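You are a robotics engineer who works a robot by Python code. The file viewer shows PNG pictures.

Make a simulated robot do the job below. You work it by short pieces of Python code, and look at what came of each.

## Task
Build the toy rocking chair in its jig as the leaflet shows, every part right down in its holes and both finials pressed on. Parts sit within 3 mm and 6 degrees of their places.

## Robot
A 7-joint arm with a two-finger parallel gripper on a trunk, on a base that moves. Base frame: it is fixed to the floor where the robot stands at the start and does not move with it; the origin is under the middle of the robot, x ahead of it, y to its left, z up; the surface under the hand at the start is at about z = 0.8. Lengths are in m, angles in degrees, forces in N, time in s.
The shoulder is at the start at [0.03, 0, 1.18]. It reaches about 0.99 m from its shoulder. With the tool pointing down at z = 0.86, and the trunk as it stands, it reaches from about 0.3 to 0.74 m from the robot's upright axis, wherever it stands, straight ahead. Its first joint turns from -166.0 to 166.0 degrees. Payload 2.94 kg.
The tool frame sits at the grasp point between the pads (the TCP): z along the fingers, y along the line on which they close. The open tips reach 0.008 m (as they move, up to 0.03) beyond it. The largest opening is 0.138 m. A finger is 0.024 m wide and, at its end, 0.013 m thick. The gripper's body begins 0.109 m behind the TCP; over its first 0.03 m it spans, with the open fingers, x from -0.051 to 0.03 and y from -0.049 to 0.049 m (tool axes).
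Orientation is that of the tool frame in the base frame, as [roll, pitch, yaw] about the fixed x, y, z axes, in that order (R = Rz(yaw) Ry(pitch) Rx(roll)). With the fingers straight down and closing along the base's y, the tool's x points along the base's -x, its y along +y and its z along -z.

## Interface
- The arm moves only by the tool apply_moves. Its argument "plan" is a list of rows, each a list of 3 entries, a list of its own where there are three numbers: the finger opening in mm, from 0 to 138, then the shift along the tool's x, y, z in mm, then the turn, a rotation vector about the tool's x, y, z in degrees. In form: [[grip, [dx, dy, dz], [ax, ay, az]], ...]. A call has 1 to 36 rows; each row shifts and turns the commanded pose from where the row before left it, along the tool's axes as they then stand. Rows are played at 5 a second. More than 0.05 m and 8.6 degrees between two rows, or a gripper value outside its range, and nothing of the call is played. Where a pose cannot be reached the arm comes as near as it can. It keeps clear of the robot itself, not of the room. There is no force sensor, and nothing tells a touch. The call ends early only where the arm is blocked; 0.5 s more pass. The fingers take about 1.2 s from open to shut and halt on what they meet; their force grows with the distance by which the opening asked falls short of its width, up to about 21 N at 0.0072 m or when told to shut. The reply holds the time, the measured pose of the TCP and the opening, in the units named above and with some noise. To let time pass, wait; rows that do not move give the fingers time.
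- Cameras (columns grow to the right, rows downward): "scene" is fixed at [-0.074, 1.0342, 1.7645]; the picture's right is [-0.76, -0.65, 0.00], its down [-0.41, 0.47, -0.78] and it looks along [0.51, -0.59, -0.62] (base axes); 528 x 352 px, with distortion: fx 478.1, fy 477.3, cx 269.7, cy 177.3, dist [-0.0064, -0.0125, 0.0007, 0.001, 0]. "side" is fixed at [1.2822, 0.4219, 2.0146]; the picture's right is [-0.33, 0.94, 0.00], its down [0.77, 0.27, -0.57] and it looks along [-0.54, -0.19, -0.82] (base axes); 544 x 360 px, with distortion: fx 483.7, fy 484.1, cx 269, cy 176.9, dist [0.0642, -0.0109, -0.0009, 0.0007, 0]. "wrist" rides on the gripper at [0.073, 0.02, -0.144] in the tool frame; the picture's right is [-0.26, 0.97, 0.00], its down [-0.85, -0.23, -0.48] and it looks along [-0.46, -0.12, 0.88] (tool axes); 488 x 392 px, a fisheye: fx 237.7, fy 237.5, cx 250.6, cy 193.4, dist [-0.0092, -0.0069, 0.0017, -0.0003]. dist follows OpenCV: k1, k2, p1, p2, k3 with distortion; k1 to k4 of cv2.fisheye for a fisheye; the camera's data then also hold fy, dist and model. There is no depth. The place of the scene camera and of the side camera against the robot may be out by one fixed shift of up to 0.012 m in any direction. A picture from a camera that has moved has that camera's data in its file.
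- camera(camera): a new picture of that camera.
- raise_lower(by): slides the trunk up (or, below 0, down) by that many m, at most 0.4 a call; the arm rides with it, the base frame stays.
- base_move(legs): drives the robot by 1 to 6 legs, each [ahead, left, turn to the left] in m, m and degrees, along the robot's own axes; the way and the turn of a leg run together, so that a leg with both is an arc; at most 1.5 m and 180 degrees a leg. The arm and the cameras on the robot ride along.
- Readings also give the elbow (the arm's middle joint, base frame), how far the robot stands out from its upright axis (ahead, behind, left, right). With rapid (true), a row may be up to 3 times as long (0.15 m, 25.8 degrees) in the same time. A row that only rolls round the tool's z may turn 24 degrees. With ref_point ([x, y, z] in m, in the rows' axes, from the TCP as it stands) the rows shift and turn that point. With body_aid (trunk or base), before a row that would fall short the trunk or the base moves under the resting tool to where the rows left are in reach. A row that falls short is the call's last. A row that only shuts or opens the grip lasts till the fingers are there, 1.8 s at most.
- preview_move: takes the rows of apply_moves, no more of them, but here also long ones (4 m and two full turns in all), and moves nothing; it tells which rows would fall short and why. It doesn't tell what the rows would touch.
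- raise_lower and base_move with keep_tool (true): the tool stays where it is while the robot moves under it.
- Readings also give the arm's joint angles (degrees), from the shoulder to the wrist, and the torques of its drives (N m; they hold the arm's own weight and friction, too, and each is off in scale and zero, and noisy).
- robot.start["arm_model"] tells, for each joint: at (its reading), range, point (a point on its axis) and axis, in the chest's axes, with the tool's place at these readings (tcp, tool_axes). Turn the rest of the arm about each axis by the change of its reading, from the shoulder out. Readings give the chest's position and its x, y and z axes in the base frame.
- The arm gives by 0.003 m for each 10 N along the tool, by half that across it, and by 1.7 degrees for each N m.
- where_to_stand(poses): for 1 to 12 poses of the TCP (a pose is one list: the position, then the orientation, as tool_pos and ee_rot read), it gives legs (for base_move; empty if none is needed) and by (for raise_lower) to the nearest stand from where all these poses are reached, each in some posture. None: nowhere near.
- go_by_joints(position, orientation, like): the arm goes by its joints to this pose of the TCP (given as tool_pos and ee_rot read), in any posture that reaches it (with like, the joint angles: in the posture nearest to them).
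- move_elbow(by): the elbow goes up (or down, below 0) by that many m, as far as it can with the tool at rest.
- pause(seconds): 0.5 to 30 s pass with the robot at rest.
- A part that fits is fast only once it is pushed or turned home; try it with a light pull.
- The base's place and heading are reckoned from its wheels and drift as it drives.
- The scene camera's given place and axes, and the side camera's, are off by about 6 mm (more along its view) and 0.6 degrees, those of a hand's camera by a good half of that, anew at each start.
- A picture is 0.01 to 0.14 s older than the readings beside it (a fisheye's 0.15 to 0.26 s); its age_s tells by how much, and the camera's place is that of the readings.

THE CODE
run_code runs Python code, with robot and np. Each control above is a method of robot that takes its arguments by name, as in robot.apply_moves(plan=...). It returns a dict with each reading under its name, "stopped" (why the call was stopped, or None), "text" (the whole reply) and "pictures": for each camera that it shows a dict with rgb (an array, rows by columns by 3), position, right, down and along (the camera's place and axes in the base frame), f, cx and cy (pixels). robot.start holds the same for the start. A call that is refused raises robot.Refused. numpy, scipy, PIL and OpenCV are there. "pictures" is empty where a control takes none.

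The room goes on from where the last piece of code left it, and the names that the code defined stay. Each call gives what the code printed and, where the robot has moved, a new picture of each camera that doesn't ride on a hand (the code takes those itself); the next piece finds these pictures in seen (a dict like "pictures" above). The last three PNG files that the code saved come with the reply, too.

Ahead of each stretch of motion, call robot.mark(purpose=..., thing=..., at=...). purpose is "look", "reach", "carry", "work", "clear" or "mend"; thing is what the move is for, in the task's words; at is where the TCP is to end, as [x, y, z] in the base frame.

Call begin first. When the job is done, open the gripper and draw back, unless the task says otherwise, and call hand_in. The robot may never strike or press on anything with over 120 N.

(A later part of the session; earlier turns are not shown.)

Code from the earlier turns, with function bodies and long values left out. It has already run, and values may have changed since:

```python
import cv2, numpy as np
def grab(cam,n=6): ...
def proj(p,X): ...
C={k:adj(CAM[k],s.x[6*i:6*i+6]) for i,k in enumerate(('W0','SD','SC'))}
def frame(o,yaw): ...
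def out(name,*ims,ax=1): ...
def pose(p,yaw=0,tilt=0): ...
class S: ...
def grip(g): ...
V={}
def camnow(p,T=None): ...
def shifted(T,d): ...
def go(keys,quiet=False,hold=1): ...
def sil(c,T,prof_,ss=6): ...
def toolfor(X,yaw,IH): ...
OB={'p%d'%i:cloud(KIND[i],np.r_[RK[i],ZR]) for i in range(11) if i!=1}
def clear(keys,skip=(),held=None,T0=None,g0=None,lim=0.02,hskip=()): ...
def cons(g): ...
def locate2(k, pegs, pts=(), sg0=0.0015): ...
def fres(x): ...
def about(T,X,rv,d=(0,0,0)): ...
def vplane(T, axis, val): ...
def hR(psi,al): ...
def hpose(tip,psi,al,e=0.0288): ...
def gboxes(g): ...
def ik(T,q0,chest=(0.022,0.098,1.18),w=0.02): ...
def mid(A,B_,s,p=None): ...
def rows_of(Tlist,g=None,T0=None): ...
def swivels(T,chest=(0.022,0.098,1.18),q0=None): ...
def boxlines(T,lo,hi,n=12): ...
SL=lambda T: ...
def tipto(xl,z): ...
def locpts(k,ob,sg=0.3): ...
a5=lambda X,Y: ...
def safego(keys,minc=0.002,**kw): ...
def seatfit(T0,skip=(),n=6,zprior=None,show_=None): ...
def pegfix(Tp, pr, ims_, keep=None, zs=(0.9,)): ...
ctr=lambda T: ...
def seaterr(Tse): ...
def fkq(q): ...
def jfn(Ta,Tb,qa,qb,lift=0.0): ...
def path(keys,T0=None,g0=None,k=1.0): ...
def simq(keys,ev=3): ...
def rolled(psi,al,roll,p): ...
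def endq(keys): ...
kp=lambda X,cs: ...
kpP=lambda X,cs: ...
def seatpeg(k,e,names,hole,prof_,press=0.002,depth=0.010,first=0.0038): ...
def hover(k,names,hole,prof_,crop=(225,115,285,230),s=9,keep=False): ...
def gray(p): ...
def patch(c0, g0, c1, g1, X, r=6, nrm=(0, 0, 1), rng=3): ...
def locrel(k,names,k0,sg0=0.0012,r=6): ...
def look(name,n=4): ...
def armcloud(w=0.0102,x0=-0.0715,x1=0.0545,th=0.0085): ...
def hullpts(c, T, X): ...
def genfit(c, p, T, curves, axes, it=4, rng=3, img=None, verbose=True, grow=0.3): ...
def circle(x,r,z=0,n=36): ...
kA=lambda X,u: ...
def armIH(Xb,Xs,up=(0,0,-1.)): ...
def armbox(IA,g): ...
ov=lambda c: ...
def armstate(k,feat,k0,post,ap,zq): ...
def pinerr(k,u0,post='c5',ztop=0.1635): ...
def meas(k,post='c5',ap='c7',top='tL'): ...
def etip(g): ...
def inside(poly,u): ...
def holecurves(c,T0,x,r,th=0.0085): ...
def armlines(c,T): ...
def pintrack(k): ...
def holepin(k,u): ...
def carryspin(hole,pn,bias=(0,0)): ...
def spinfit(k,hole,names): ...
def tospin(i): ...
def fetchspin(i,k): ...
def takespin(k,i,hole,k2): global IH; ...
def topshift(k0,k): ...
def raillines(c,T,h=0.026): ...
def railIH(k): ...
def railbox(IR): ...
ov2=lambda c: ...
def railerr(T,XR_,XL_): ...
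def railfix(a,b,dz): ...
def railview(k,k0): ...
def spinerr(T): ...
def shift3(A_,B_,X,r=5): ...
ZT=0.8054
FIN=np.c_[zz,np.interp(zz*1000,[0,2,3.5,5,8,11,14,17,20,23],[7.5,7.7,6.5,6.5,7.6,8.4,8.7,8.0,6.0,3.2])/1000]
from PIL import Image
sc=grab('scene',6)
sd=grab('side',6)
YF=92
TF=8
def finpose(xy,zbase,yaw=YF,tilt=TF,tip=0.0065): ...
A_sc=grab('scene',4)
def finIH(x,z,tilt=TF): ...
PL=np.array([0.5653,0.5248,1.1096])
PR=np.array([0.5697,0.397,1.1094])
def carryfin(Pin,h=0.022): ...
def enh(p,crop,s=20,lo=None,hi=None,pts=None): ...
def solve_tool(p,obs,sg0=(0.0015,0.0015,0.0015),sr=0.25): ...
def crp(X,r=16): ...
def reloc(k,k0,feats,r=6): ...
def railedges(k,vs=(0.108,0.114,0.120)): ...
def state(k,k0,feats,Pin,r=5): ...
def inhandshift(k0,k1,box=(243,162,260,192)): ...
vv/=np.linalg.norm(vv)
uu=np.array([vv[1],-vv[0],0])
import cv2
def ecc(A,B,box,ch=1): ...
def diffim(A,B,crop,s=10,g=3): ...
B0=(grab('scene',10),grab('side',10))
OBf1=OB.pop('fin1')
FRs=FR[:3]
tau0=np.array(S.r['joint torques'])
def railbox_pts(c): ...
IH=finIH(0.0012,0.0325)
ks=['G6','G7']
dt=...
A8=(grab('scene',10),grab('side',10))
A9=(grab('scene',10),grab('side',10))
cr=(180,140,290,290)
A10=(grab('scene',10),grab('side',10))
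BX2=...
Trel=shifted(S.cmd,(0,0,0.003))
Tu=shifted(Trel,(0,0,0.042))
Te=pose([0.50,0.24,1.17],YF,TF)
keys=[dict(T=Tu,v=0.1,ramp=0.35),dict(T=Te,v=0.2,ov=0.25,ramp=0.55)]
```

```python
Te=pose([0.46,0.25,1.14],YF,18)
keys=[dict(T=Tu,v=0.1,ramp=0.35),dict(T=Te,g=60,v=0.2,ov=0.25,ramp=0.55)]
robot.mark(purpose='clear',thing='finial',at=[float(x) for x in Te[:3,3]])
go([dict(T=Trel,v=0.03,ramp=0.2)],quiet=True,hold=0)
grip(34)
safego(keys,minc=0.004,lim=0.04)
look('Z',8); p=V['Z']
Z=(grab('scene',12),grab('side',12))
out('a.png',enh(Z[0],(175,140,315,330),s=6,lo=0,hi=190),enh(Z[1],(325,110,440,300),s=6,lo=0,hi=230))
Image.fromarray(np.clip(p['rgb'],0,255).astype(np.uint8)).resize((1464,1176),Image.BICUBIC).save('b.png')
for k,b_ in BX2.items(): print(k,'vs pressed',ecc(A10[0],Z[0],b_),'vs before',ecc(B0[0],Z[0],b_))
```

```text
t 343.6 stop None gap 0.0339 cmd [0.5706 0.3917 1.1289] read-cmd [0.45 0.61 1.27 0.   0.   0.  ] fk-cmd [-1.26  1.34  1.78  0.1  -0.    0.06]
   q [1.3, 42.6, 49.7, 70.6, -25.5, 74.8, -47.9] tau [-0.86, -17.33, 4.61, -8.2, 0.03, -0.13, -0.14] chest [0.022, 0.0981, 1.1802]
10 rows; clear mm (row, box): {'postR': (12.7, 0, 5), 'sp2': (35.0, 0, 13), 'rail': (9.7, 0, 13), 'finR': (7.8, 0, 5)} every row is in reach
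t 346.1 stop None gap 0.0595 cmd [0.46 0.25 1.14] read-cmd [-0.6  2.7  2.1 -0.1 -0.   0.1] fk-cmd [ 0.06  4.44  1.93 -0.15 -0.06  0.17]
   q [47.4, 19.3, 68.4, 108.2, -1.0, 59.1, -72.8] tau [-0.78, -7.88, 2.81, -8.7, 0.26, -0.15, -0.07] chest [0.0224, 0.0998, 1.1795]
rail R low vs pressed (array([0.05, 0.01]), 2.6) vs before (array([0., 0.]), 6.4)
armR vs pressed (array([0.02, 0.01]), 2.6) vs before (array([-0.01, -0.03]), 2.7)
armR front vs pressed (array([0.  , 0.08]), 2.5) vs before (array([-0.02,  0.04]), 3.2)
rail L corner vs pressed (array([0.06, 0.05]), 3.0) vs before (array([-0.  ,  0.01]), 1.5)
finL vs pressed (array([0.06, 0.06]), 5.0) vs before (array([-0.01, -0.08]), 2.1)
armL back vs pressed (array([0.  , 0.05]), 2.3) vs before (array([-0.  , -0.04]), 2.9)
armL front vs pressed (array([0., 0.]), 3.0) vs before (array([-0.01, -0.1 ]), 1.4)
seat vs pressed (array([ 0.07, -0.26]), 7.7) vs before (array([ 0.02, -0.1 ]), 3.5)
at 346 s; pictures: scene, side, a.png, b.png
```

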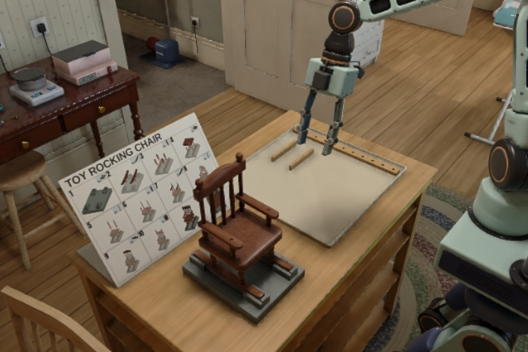

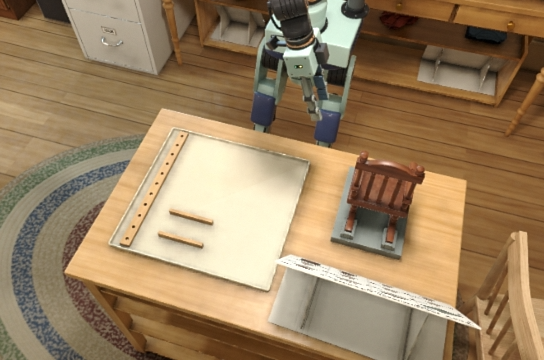

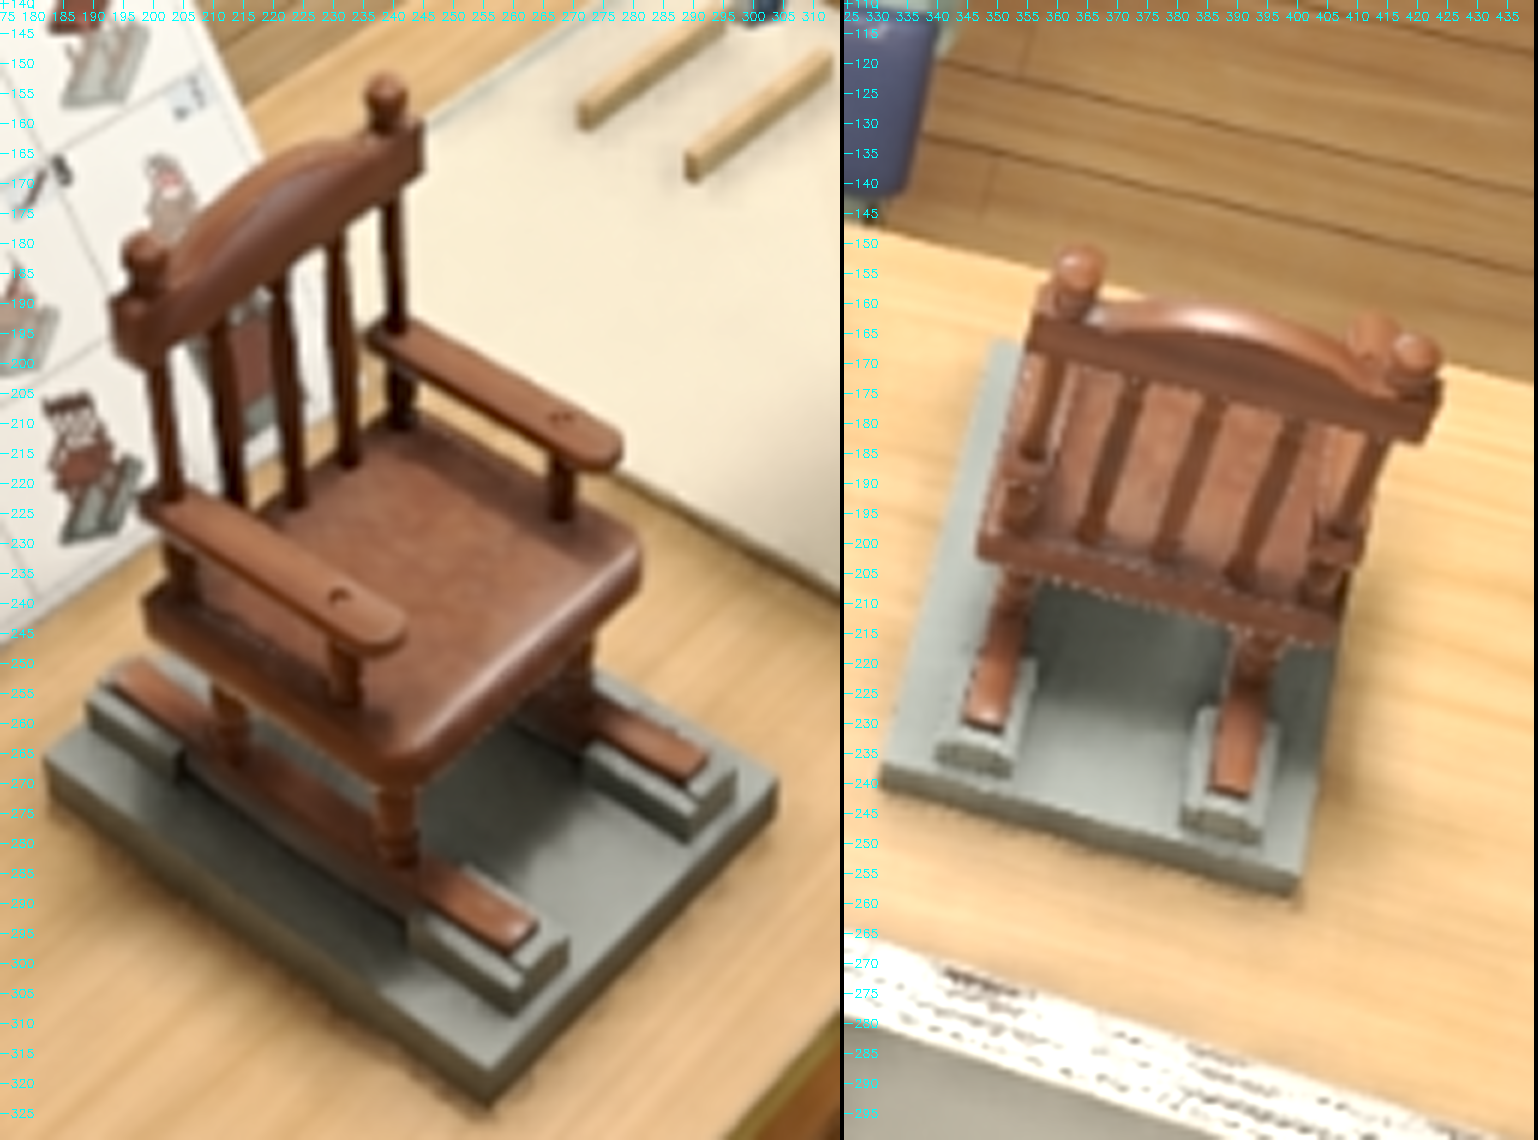

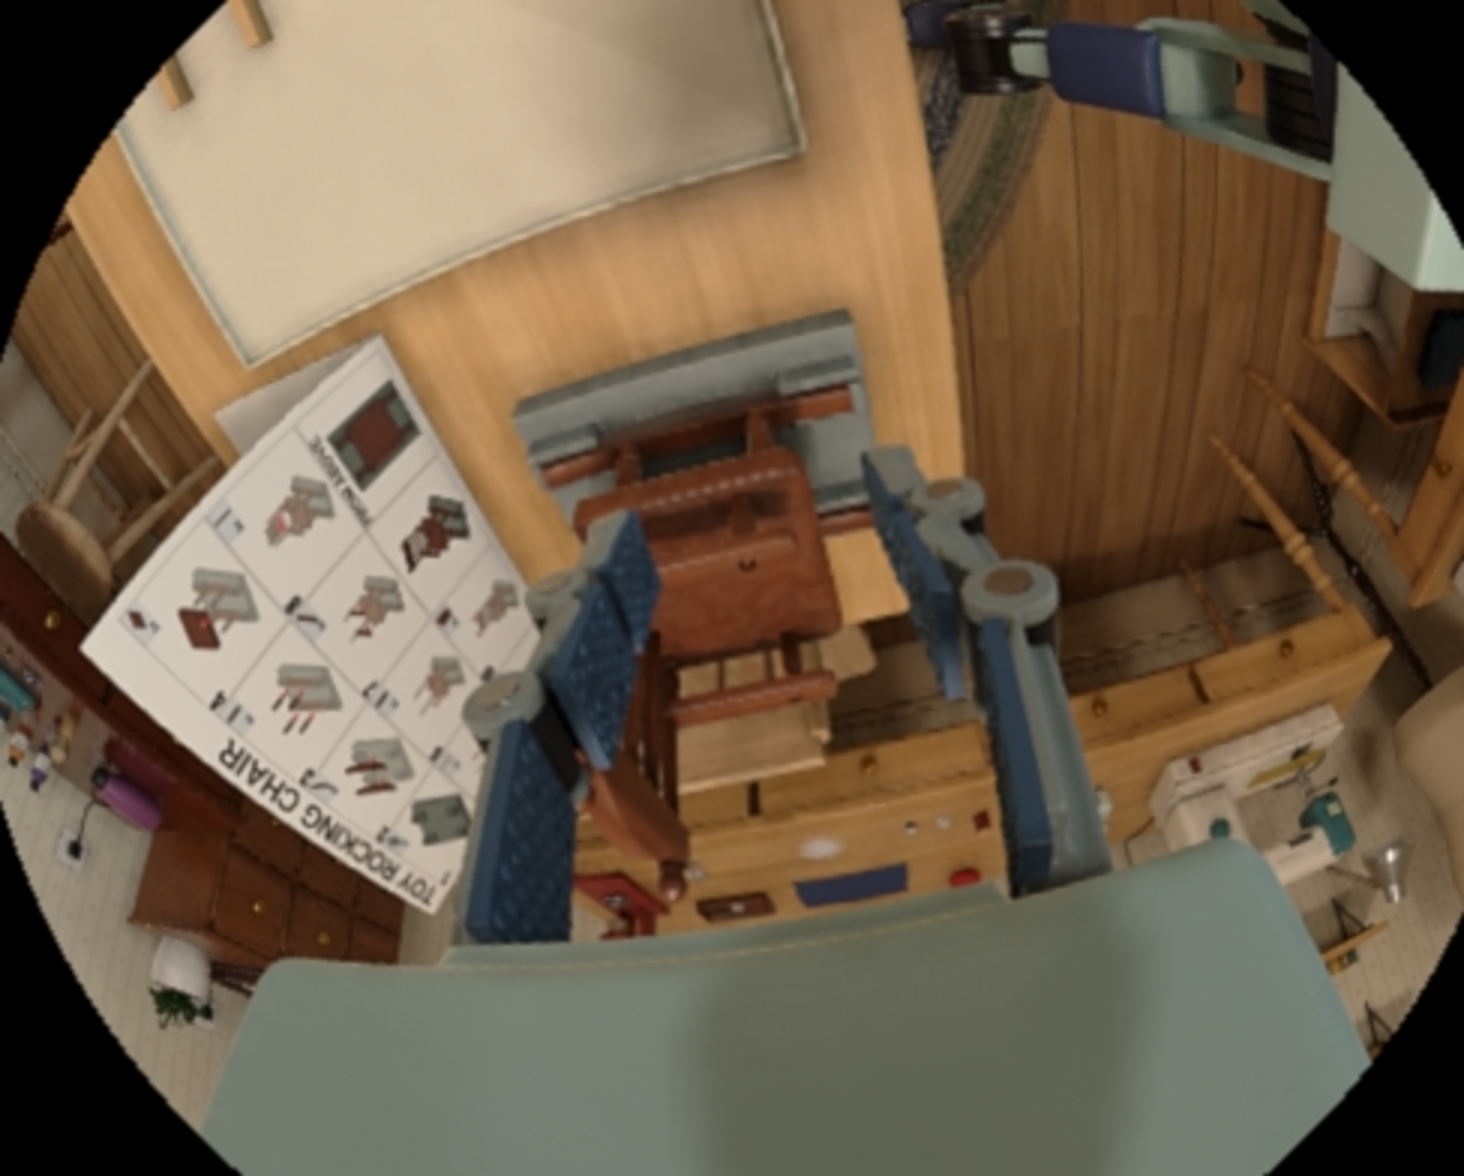

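```python
ims=[]
for cam,Zi in [('SC',Z[0]),('SD',Z[1])]:
    for nm,X in [('L',PL),('R',PR)]:
        T=frame(np.r_[X[:2],1.0992],0)
        u=np.round(proj(C[cam],X)).astype(int)
        ims.append(enh(Zi,(u[0]-11,u[1]-11,u[0]+11,u[1]+13),s=20,lo=0,hi=220,pts=[sil(C[cam],T,FIN)[::6]]))
out('a.png',*ims)
s0=robot.start['pictures']
def df(a,b):
    a=a.astype(np.float32); b=b.astype(np.float32); b=b*a.mean()/b.mean()
    return cv2.resize(np.clip(128+1.5*(b-a),0,255).astype(np.uint8),None,fx=1.8,fy=1.8)
d1=df(s0['scene']['rgb'],Z[0]['rgb']); d2=df(s0['side']['rgb'],Z[1]['rgb'])
Image.fromarray(d1).save('b.png'); Image.fromarray(d2).save('c.png')
```

```text
at 346 s; pictures: a.png, b.png, c.png
```

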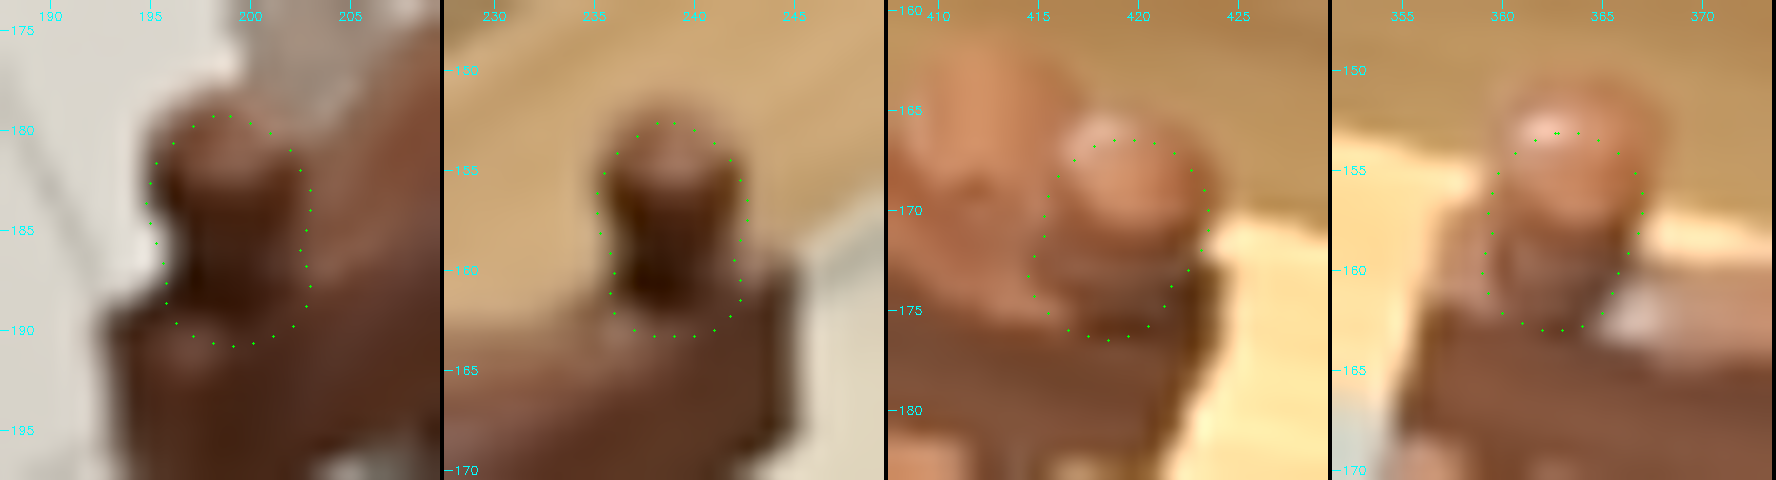

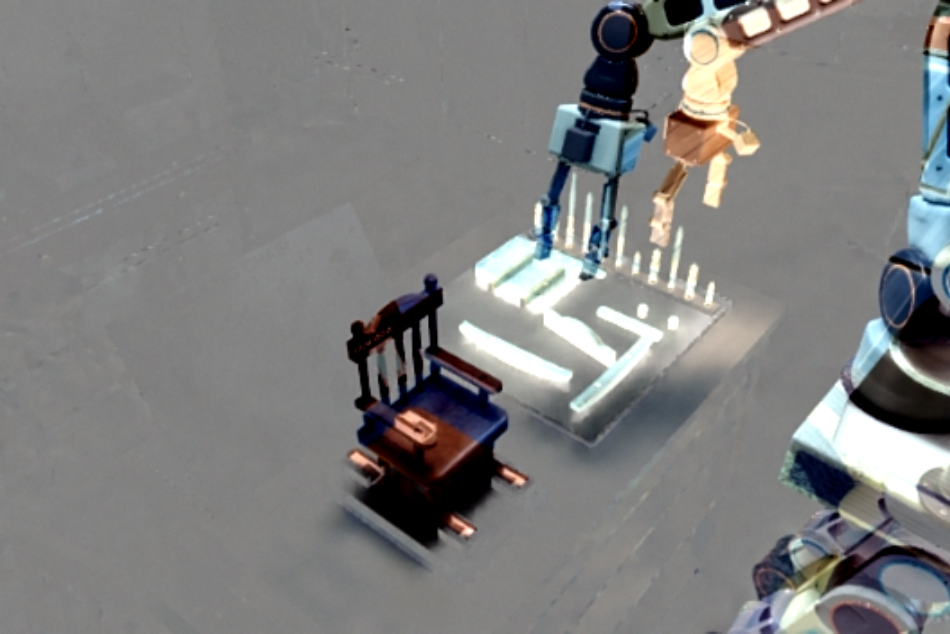

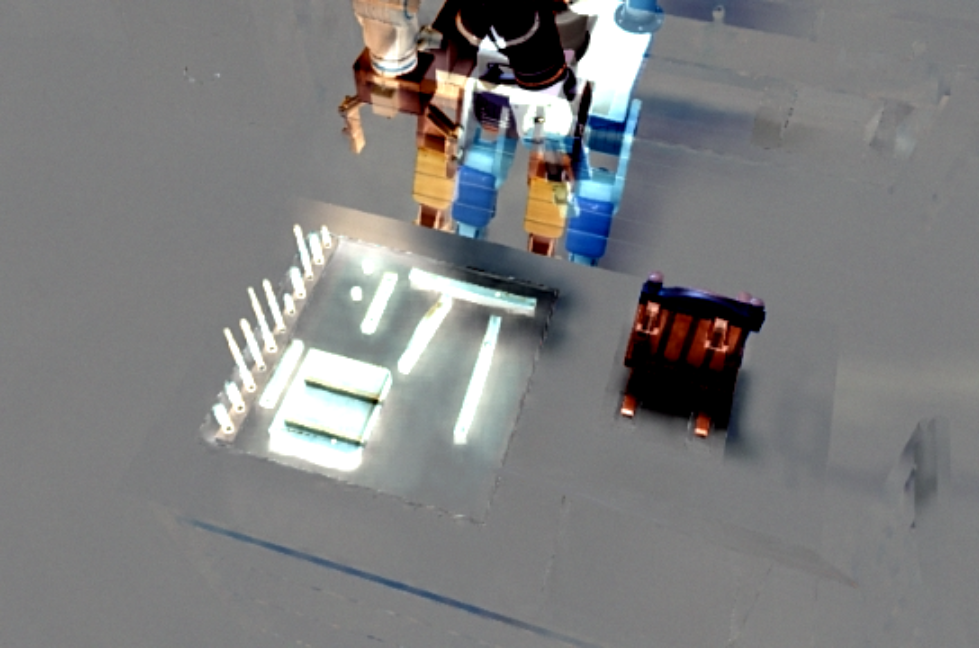

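```python
def railwire(c,zt=1.0995,h=0.0265):
    L=[]; t=np.linspace(0,1,8)[:,None]
    for v in (-0.0134,0.128+0.0134):
        cs=[PR+vv*v+uu*u+[0,0,z-PR[2]] for u,z in [(-0.0075,zt),(0.0075,zt),(0.0075,zt-h),(-0.0075,zt-h)]]
        for i in range(4): L.append(cs[i]*(1-t)+cs[(i+1)%4]*t)
    t=np.linspace(0,1,60)[:,None]
    for u in (-0.0075,0.0075):
        L.append((PR+vv*-0.0134+uu*u+[0,0,zt-h-PR[2]])*(1-t)+(PR+vv*0.1414+uu*u+[0,0,zt-h-PR[2]])*t)
    return proj(c,np.vstack(L))
PIN=np.array([[z,0.0036] for z in np.linspace(0,0.009,10)]+[[0.0102,0.0025]])
ims=[]
for cam,i in [('SC',0),('SD',1)]:
    u=np.round(proj(C[cam],PR)).astype(int); crop=(u[0]-12,u[1]-10,u[0]+12,u[1]+18)
    T=frame(np.r_[PR[:2],1.0992],0)
    ims.append(enh(B0[i],crop,s=20,lo=0,hi=220,pts=[sil(C[cam],T,PIN)[::4],railwire(C[cam])]))
    ims.append(enh(Z[i],crop,s=20,lo=0,hi=220,pts=[sil(C[cam],T,FIN)[::6],railwire(C[cam])]))
out('a.png',*ims)
ims=[]
for cam,i in [('SC',0),('SD',1)]:
    u=np.round(proj(C[cam],PL)).astype(int); crop=(u[0]-12,u[1]-10,u[0]+12,u[1]+20)
    T=frame(np.r_[PL[:2],1.0992],0)
    ims.append(enh((A_sc if i==0 else Z[i]),crop,s=20,lo=0,hi=220,pts=[sil(C[cam],T,PIN)[::4],railwire(C[cam])]))
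    ims.append(enh(Z[i],crop,s=20,lo=0,hi=220,pts=[sil(C[cam],T,FIN)[::6],railwire(C[cam])]))
out('b.png',*ims)
```

```text
at 346 s; pictures: a.png, b.png
```

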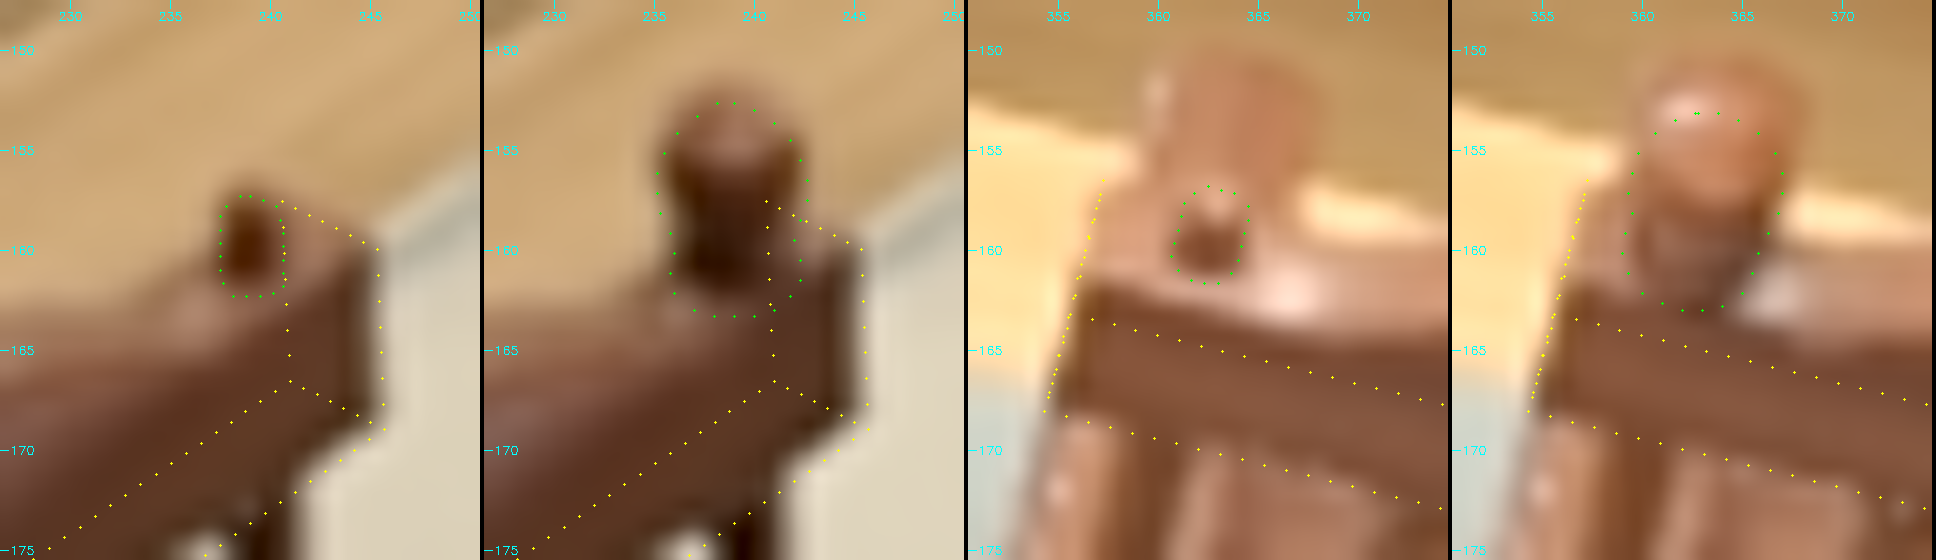

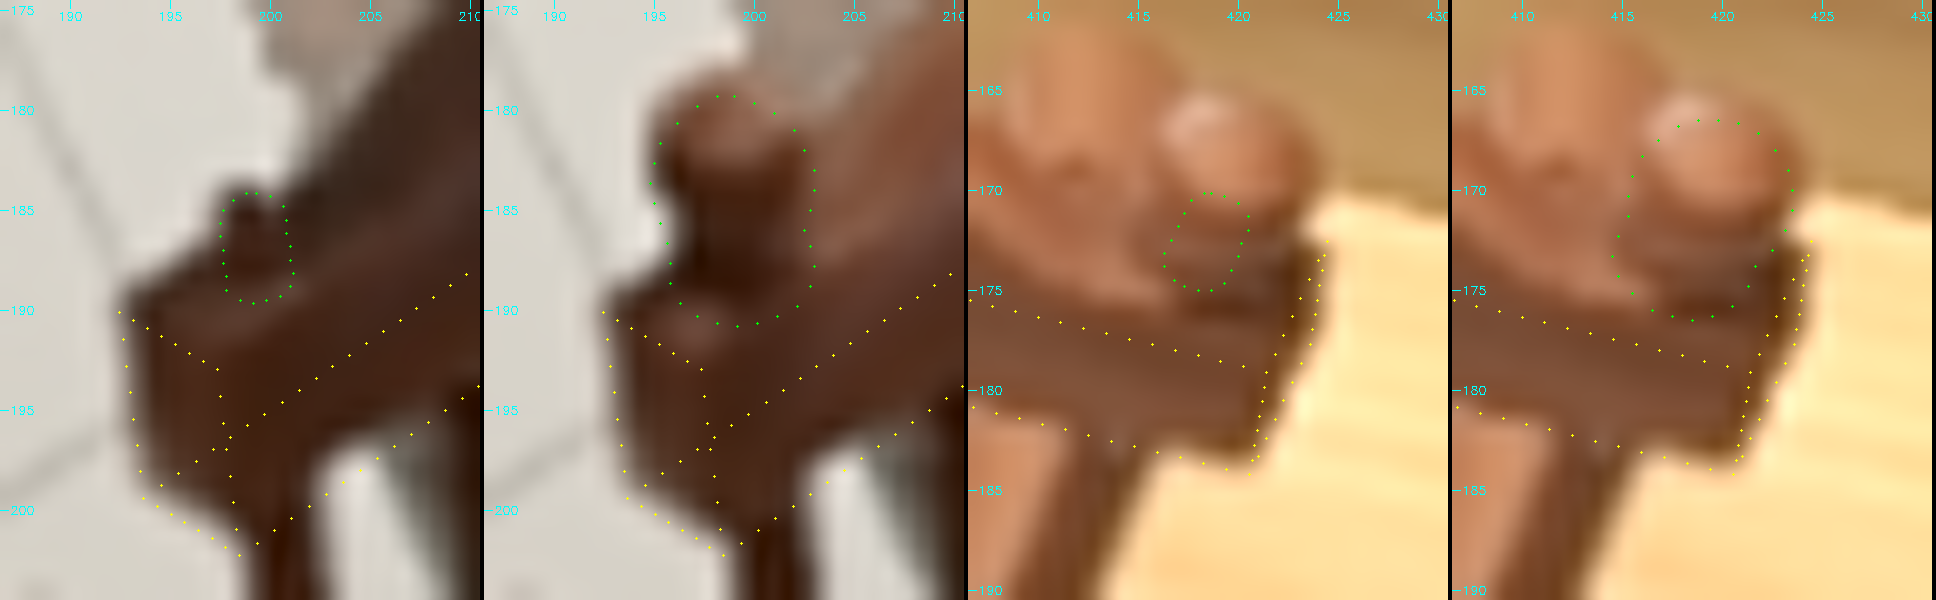

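```python
ims=[]
for cam,Zi in [('SC',sc),('SD',sd)]:
    for X in [np.array([0.5230,-0.0811,ZT]),np.array([0.4629,-0.0871,ZT])]:
        T=frame(X,0); u=np.round(proj(C[cam],X+[0,0,0.011])).astype(int)
        ims.append(enh(Zi,(u[0]-9,u[1]-9,u[0]+9,u[1]+9),s=26,lo=0,hi=240,pts=[sil(C[cam],T,FIN)[::6]]))
out('a.png',*ims)
# wrist view from the final pose: left finial and rail end from a low angle
p=V['Z']; c=camnow(p)
T=frame(np.r_[PL[:2],1.0992],0); u=np.round(proj(c,PL)).astype(int)
out('b.png',enh(p,(u[0]-22,u[1]-30,u[0]+22,u[1]+18),s=18,lo=0,hi=180),enh(p,(u[0]-22,u[1]-30,u[0]+22,u[1]+18),s=18,lo=0,hi=180,pts=[sil(c,T,FIN)[::6],railwire(c)]))
# hover pictures after the left finial was on
p=V['G3']; c=C['G3']; u=np.round(proj(c,PL)).astype(int)
out('c.png',enh(p,(u[0]-18,u[1]-22,u[0]+18,u[1]+18),s=20,lo=0,hi=200,pts=[sil(c,T,FIN)[::5],railwire(c)]),enh(V['G8'],(u[0]-18,u[1]+4,u[0]+18,u[1]+44),s=20,lo=0,hi=200,pts=[sil(C['G8'],T,FIN)[::5],railwire(C['G8'])]))
```

```text
at 346 s; pictures: a.png, b.png, c.png
```

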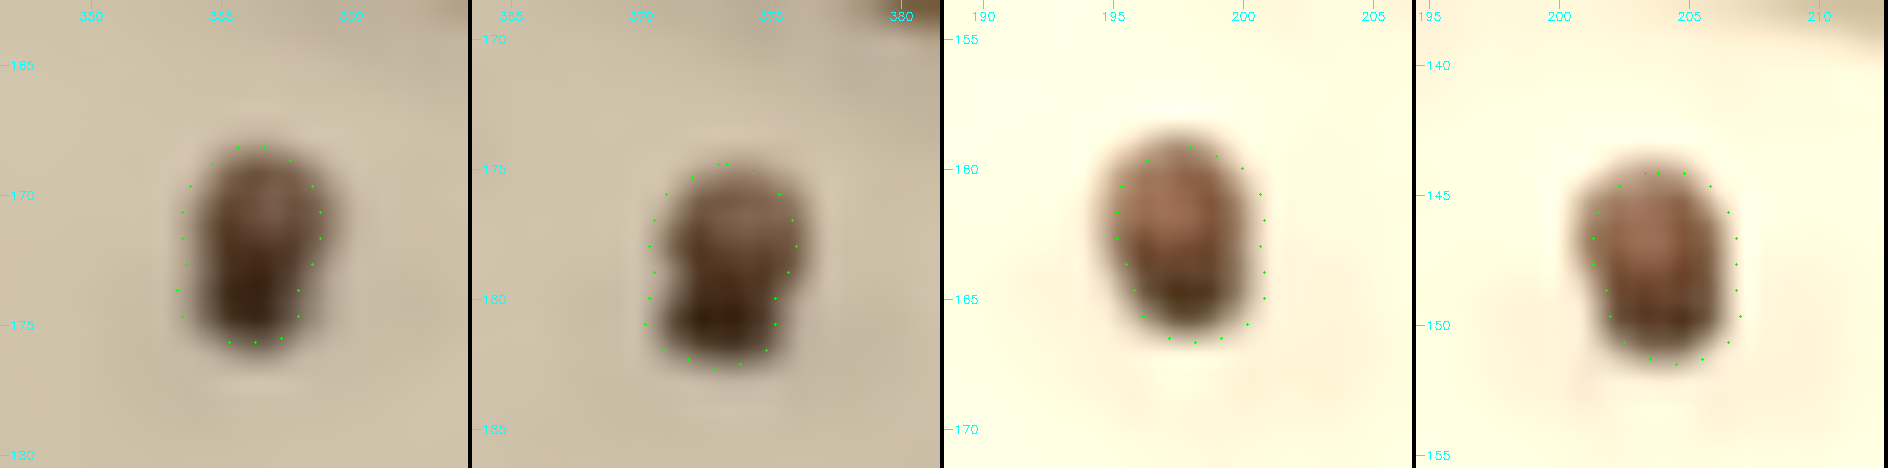

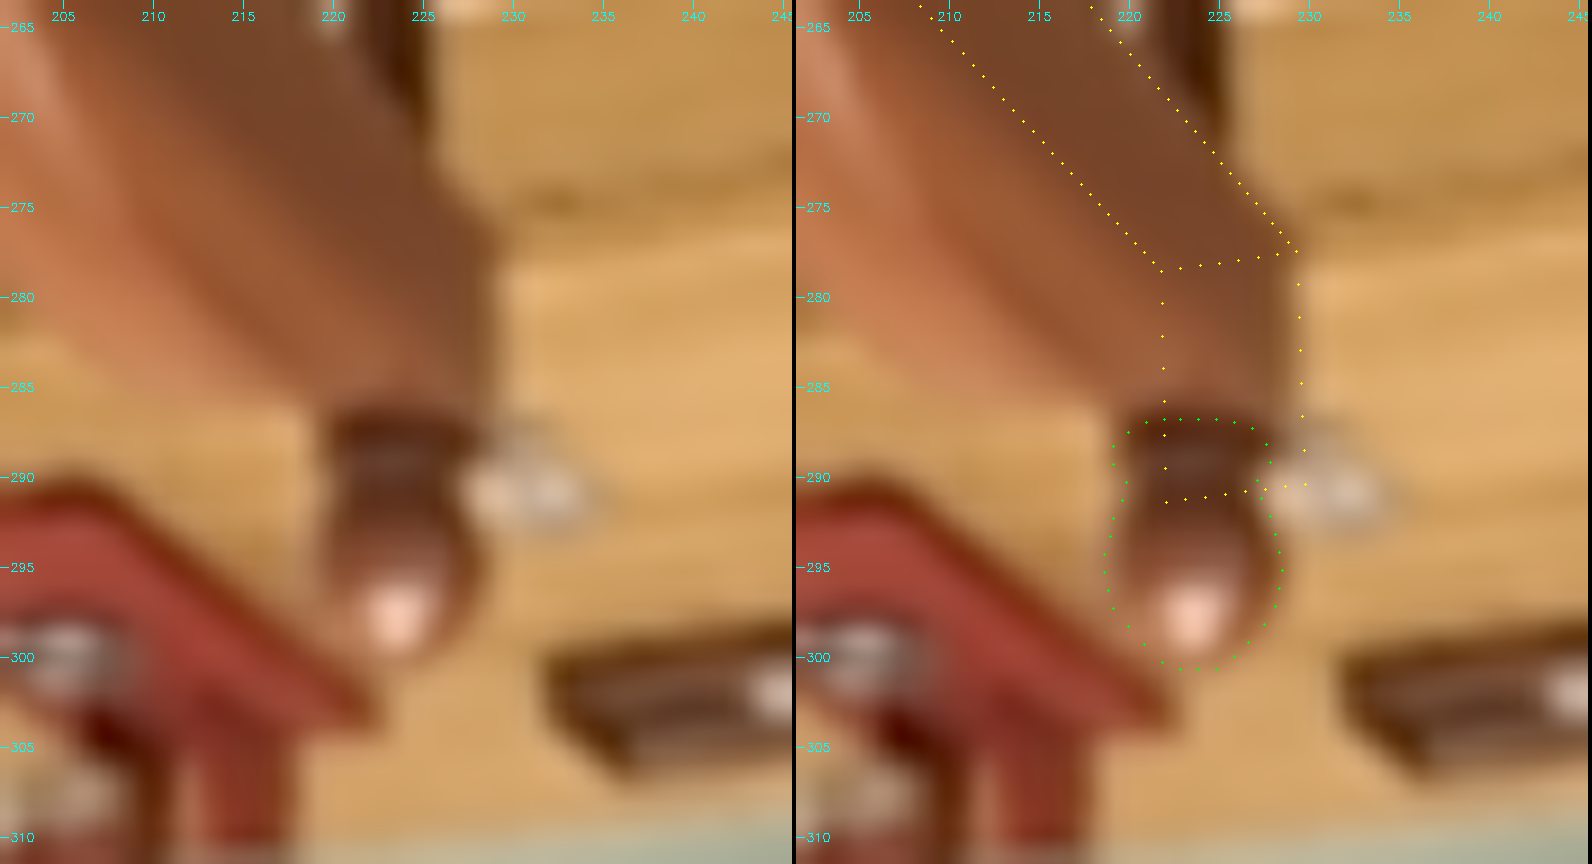

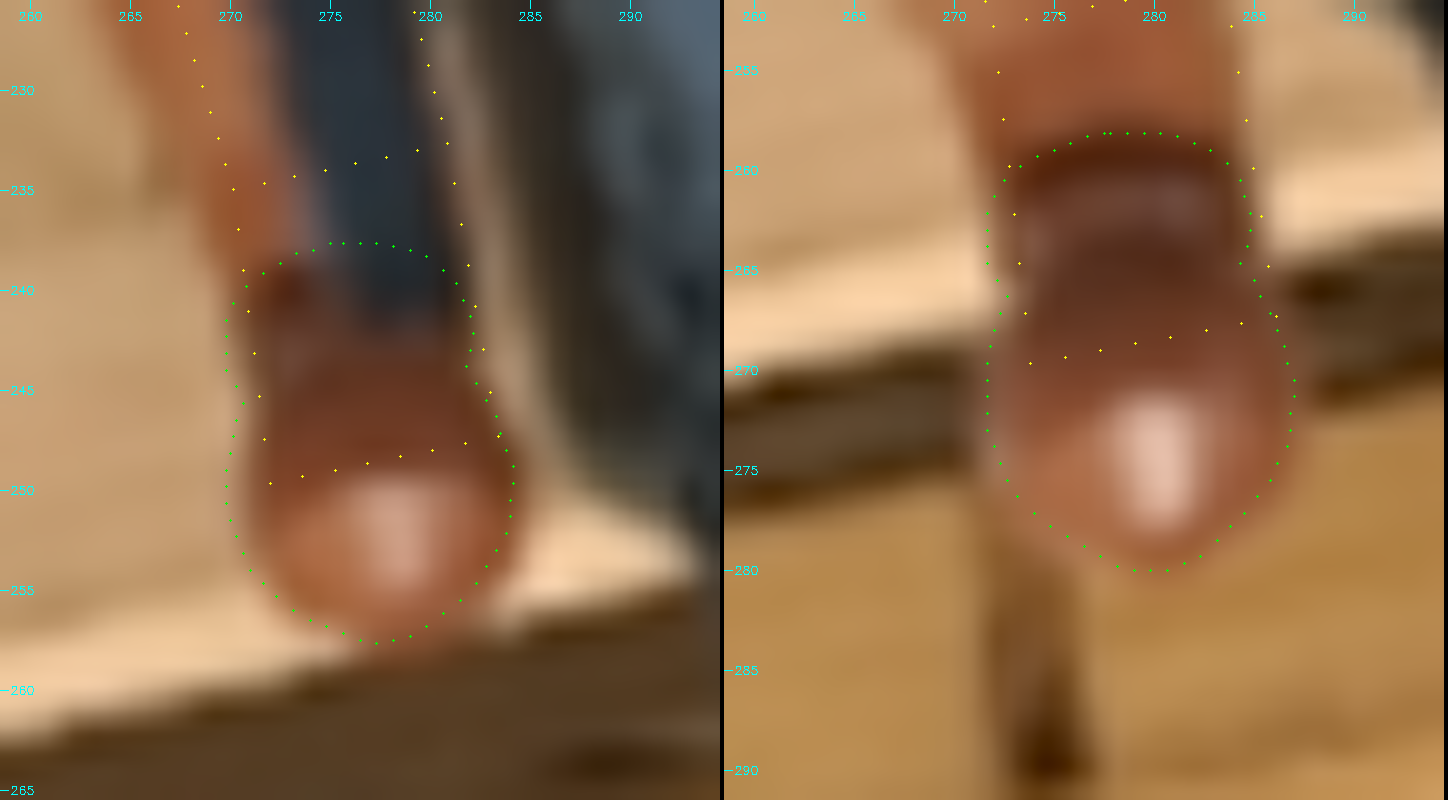

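Request:
hand_in()

```text
Handed in.
```

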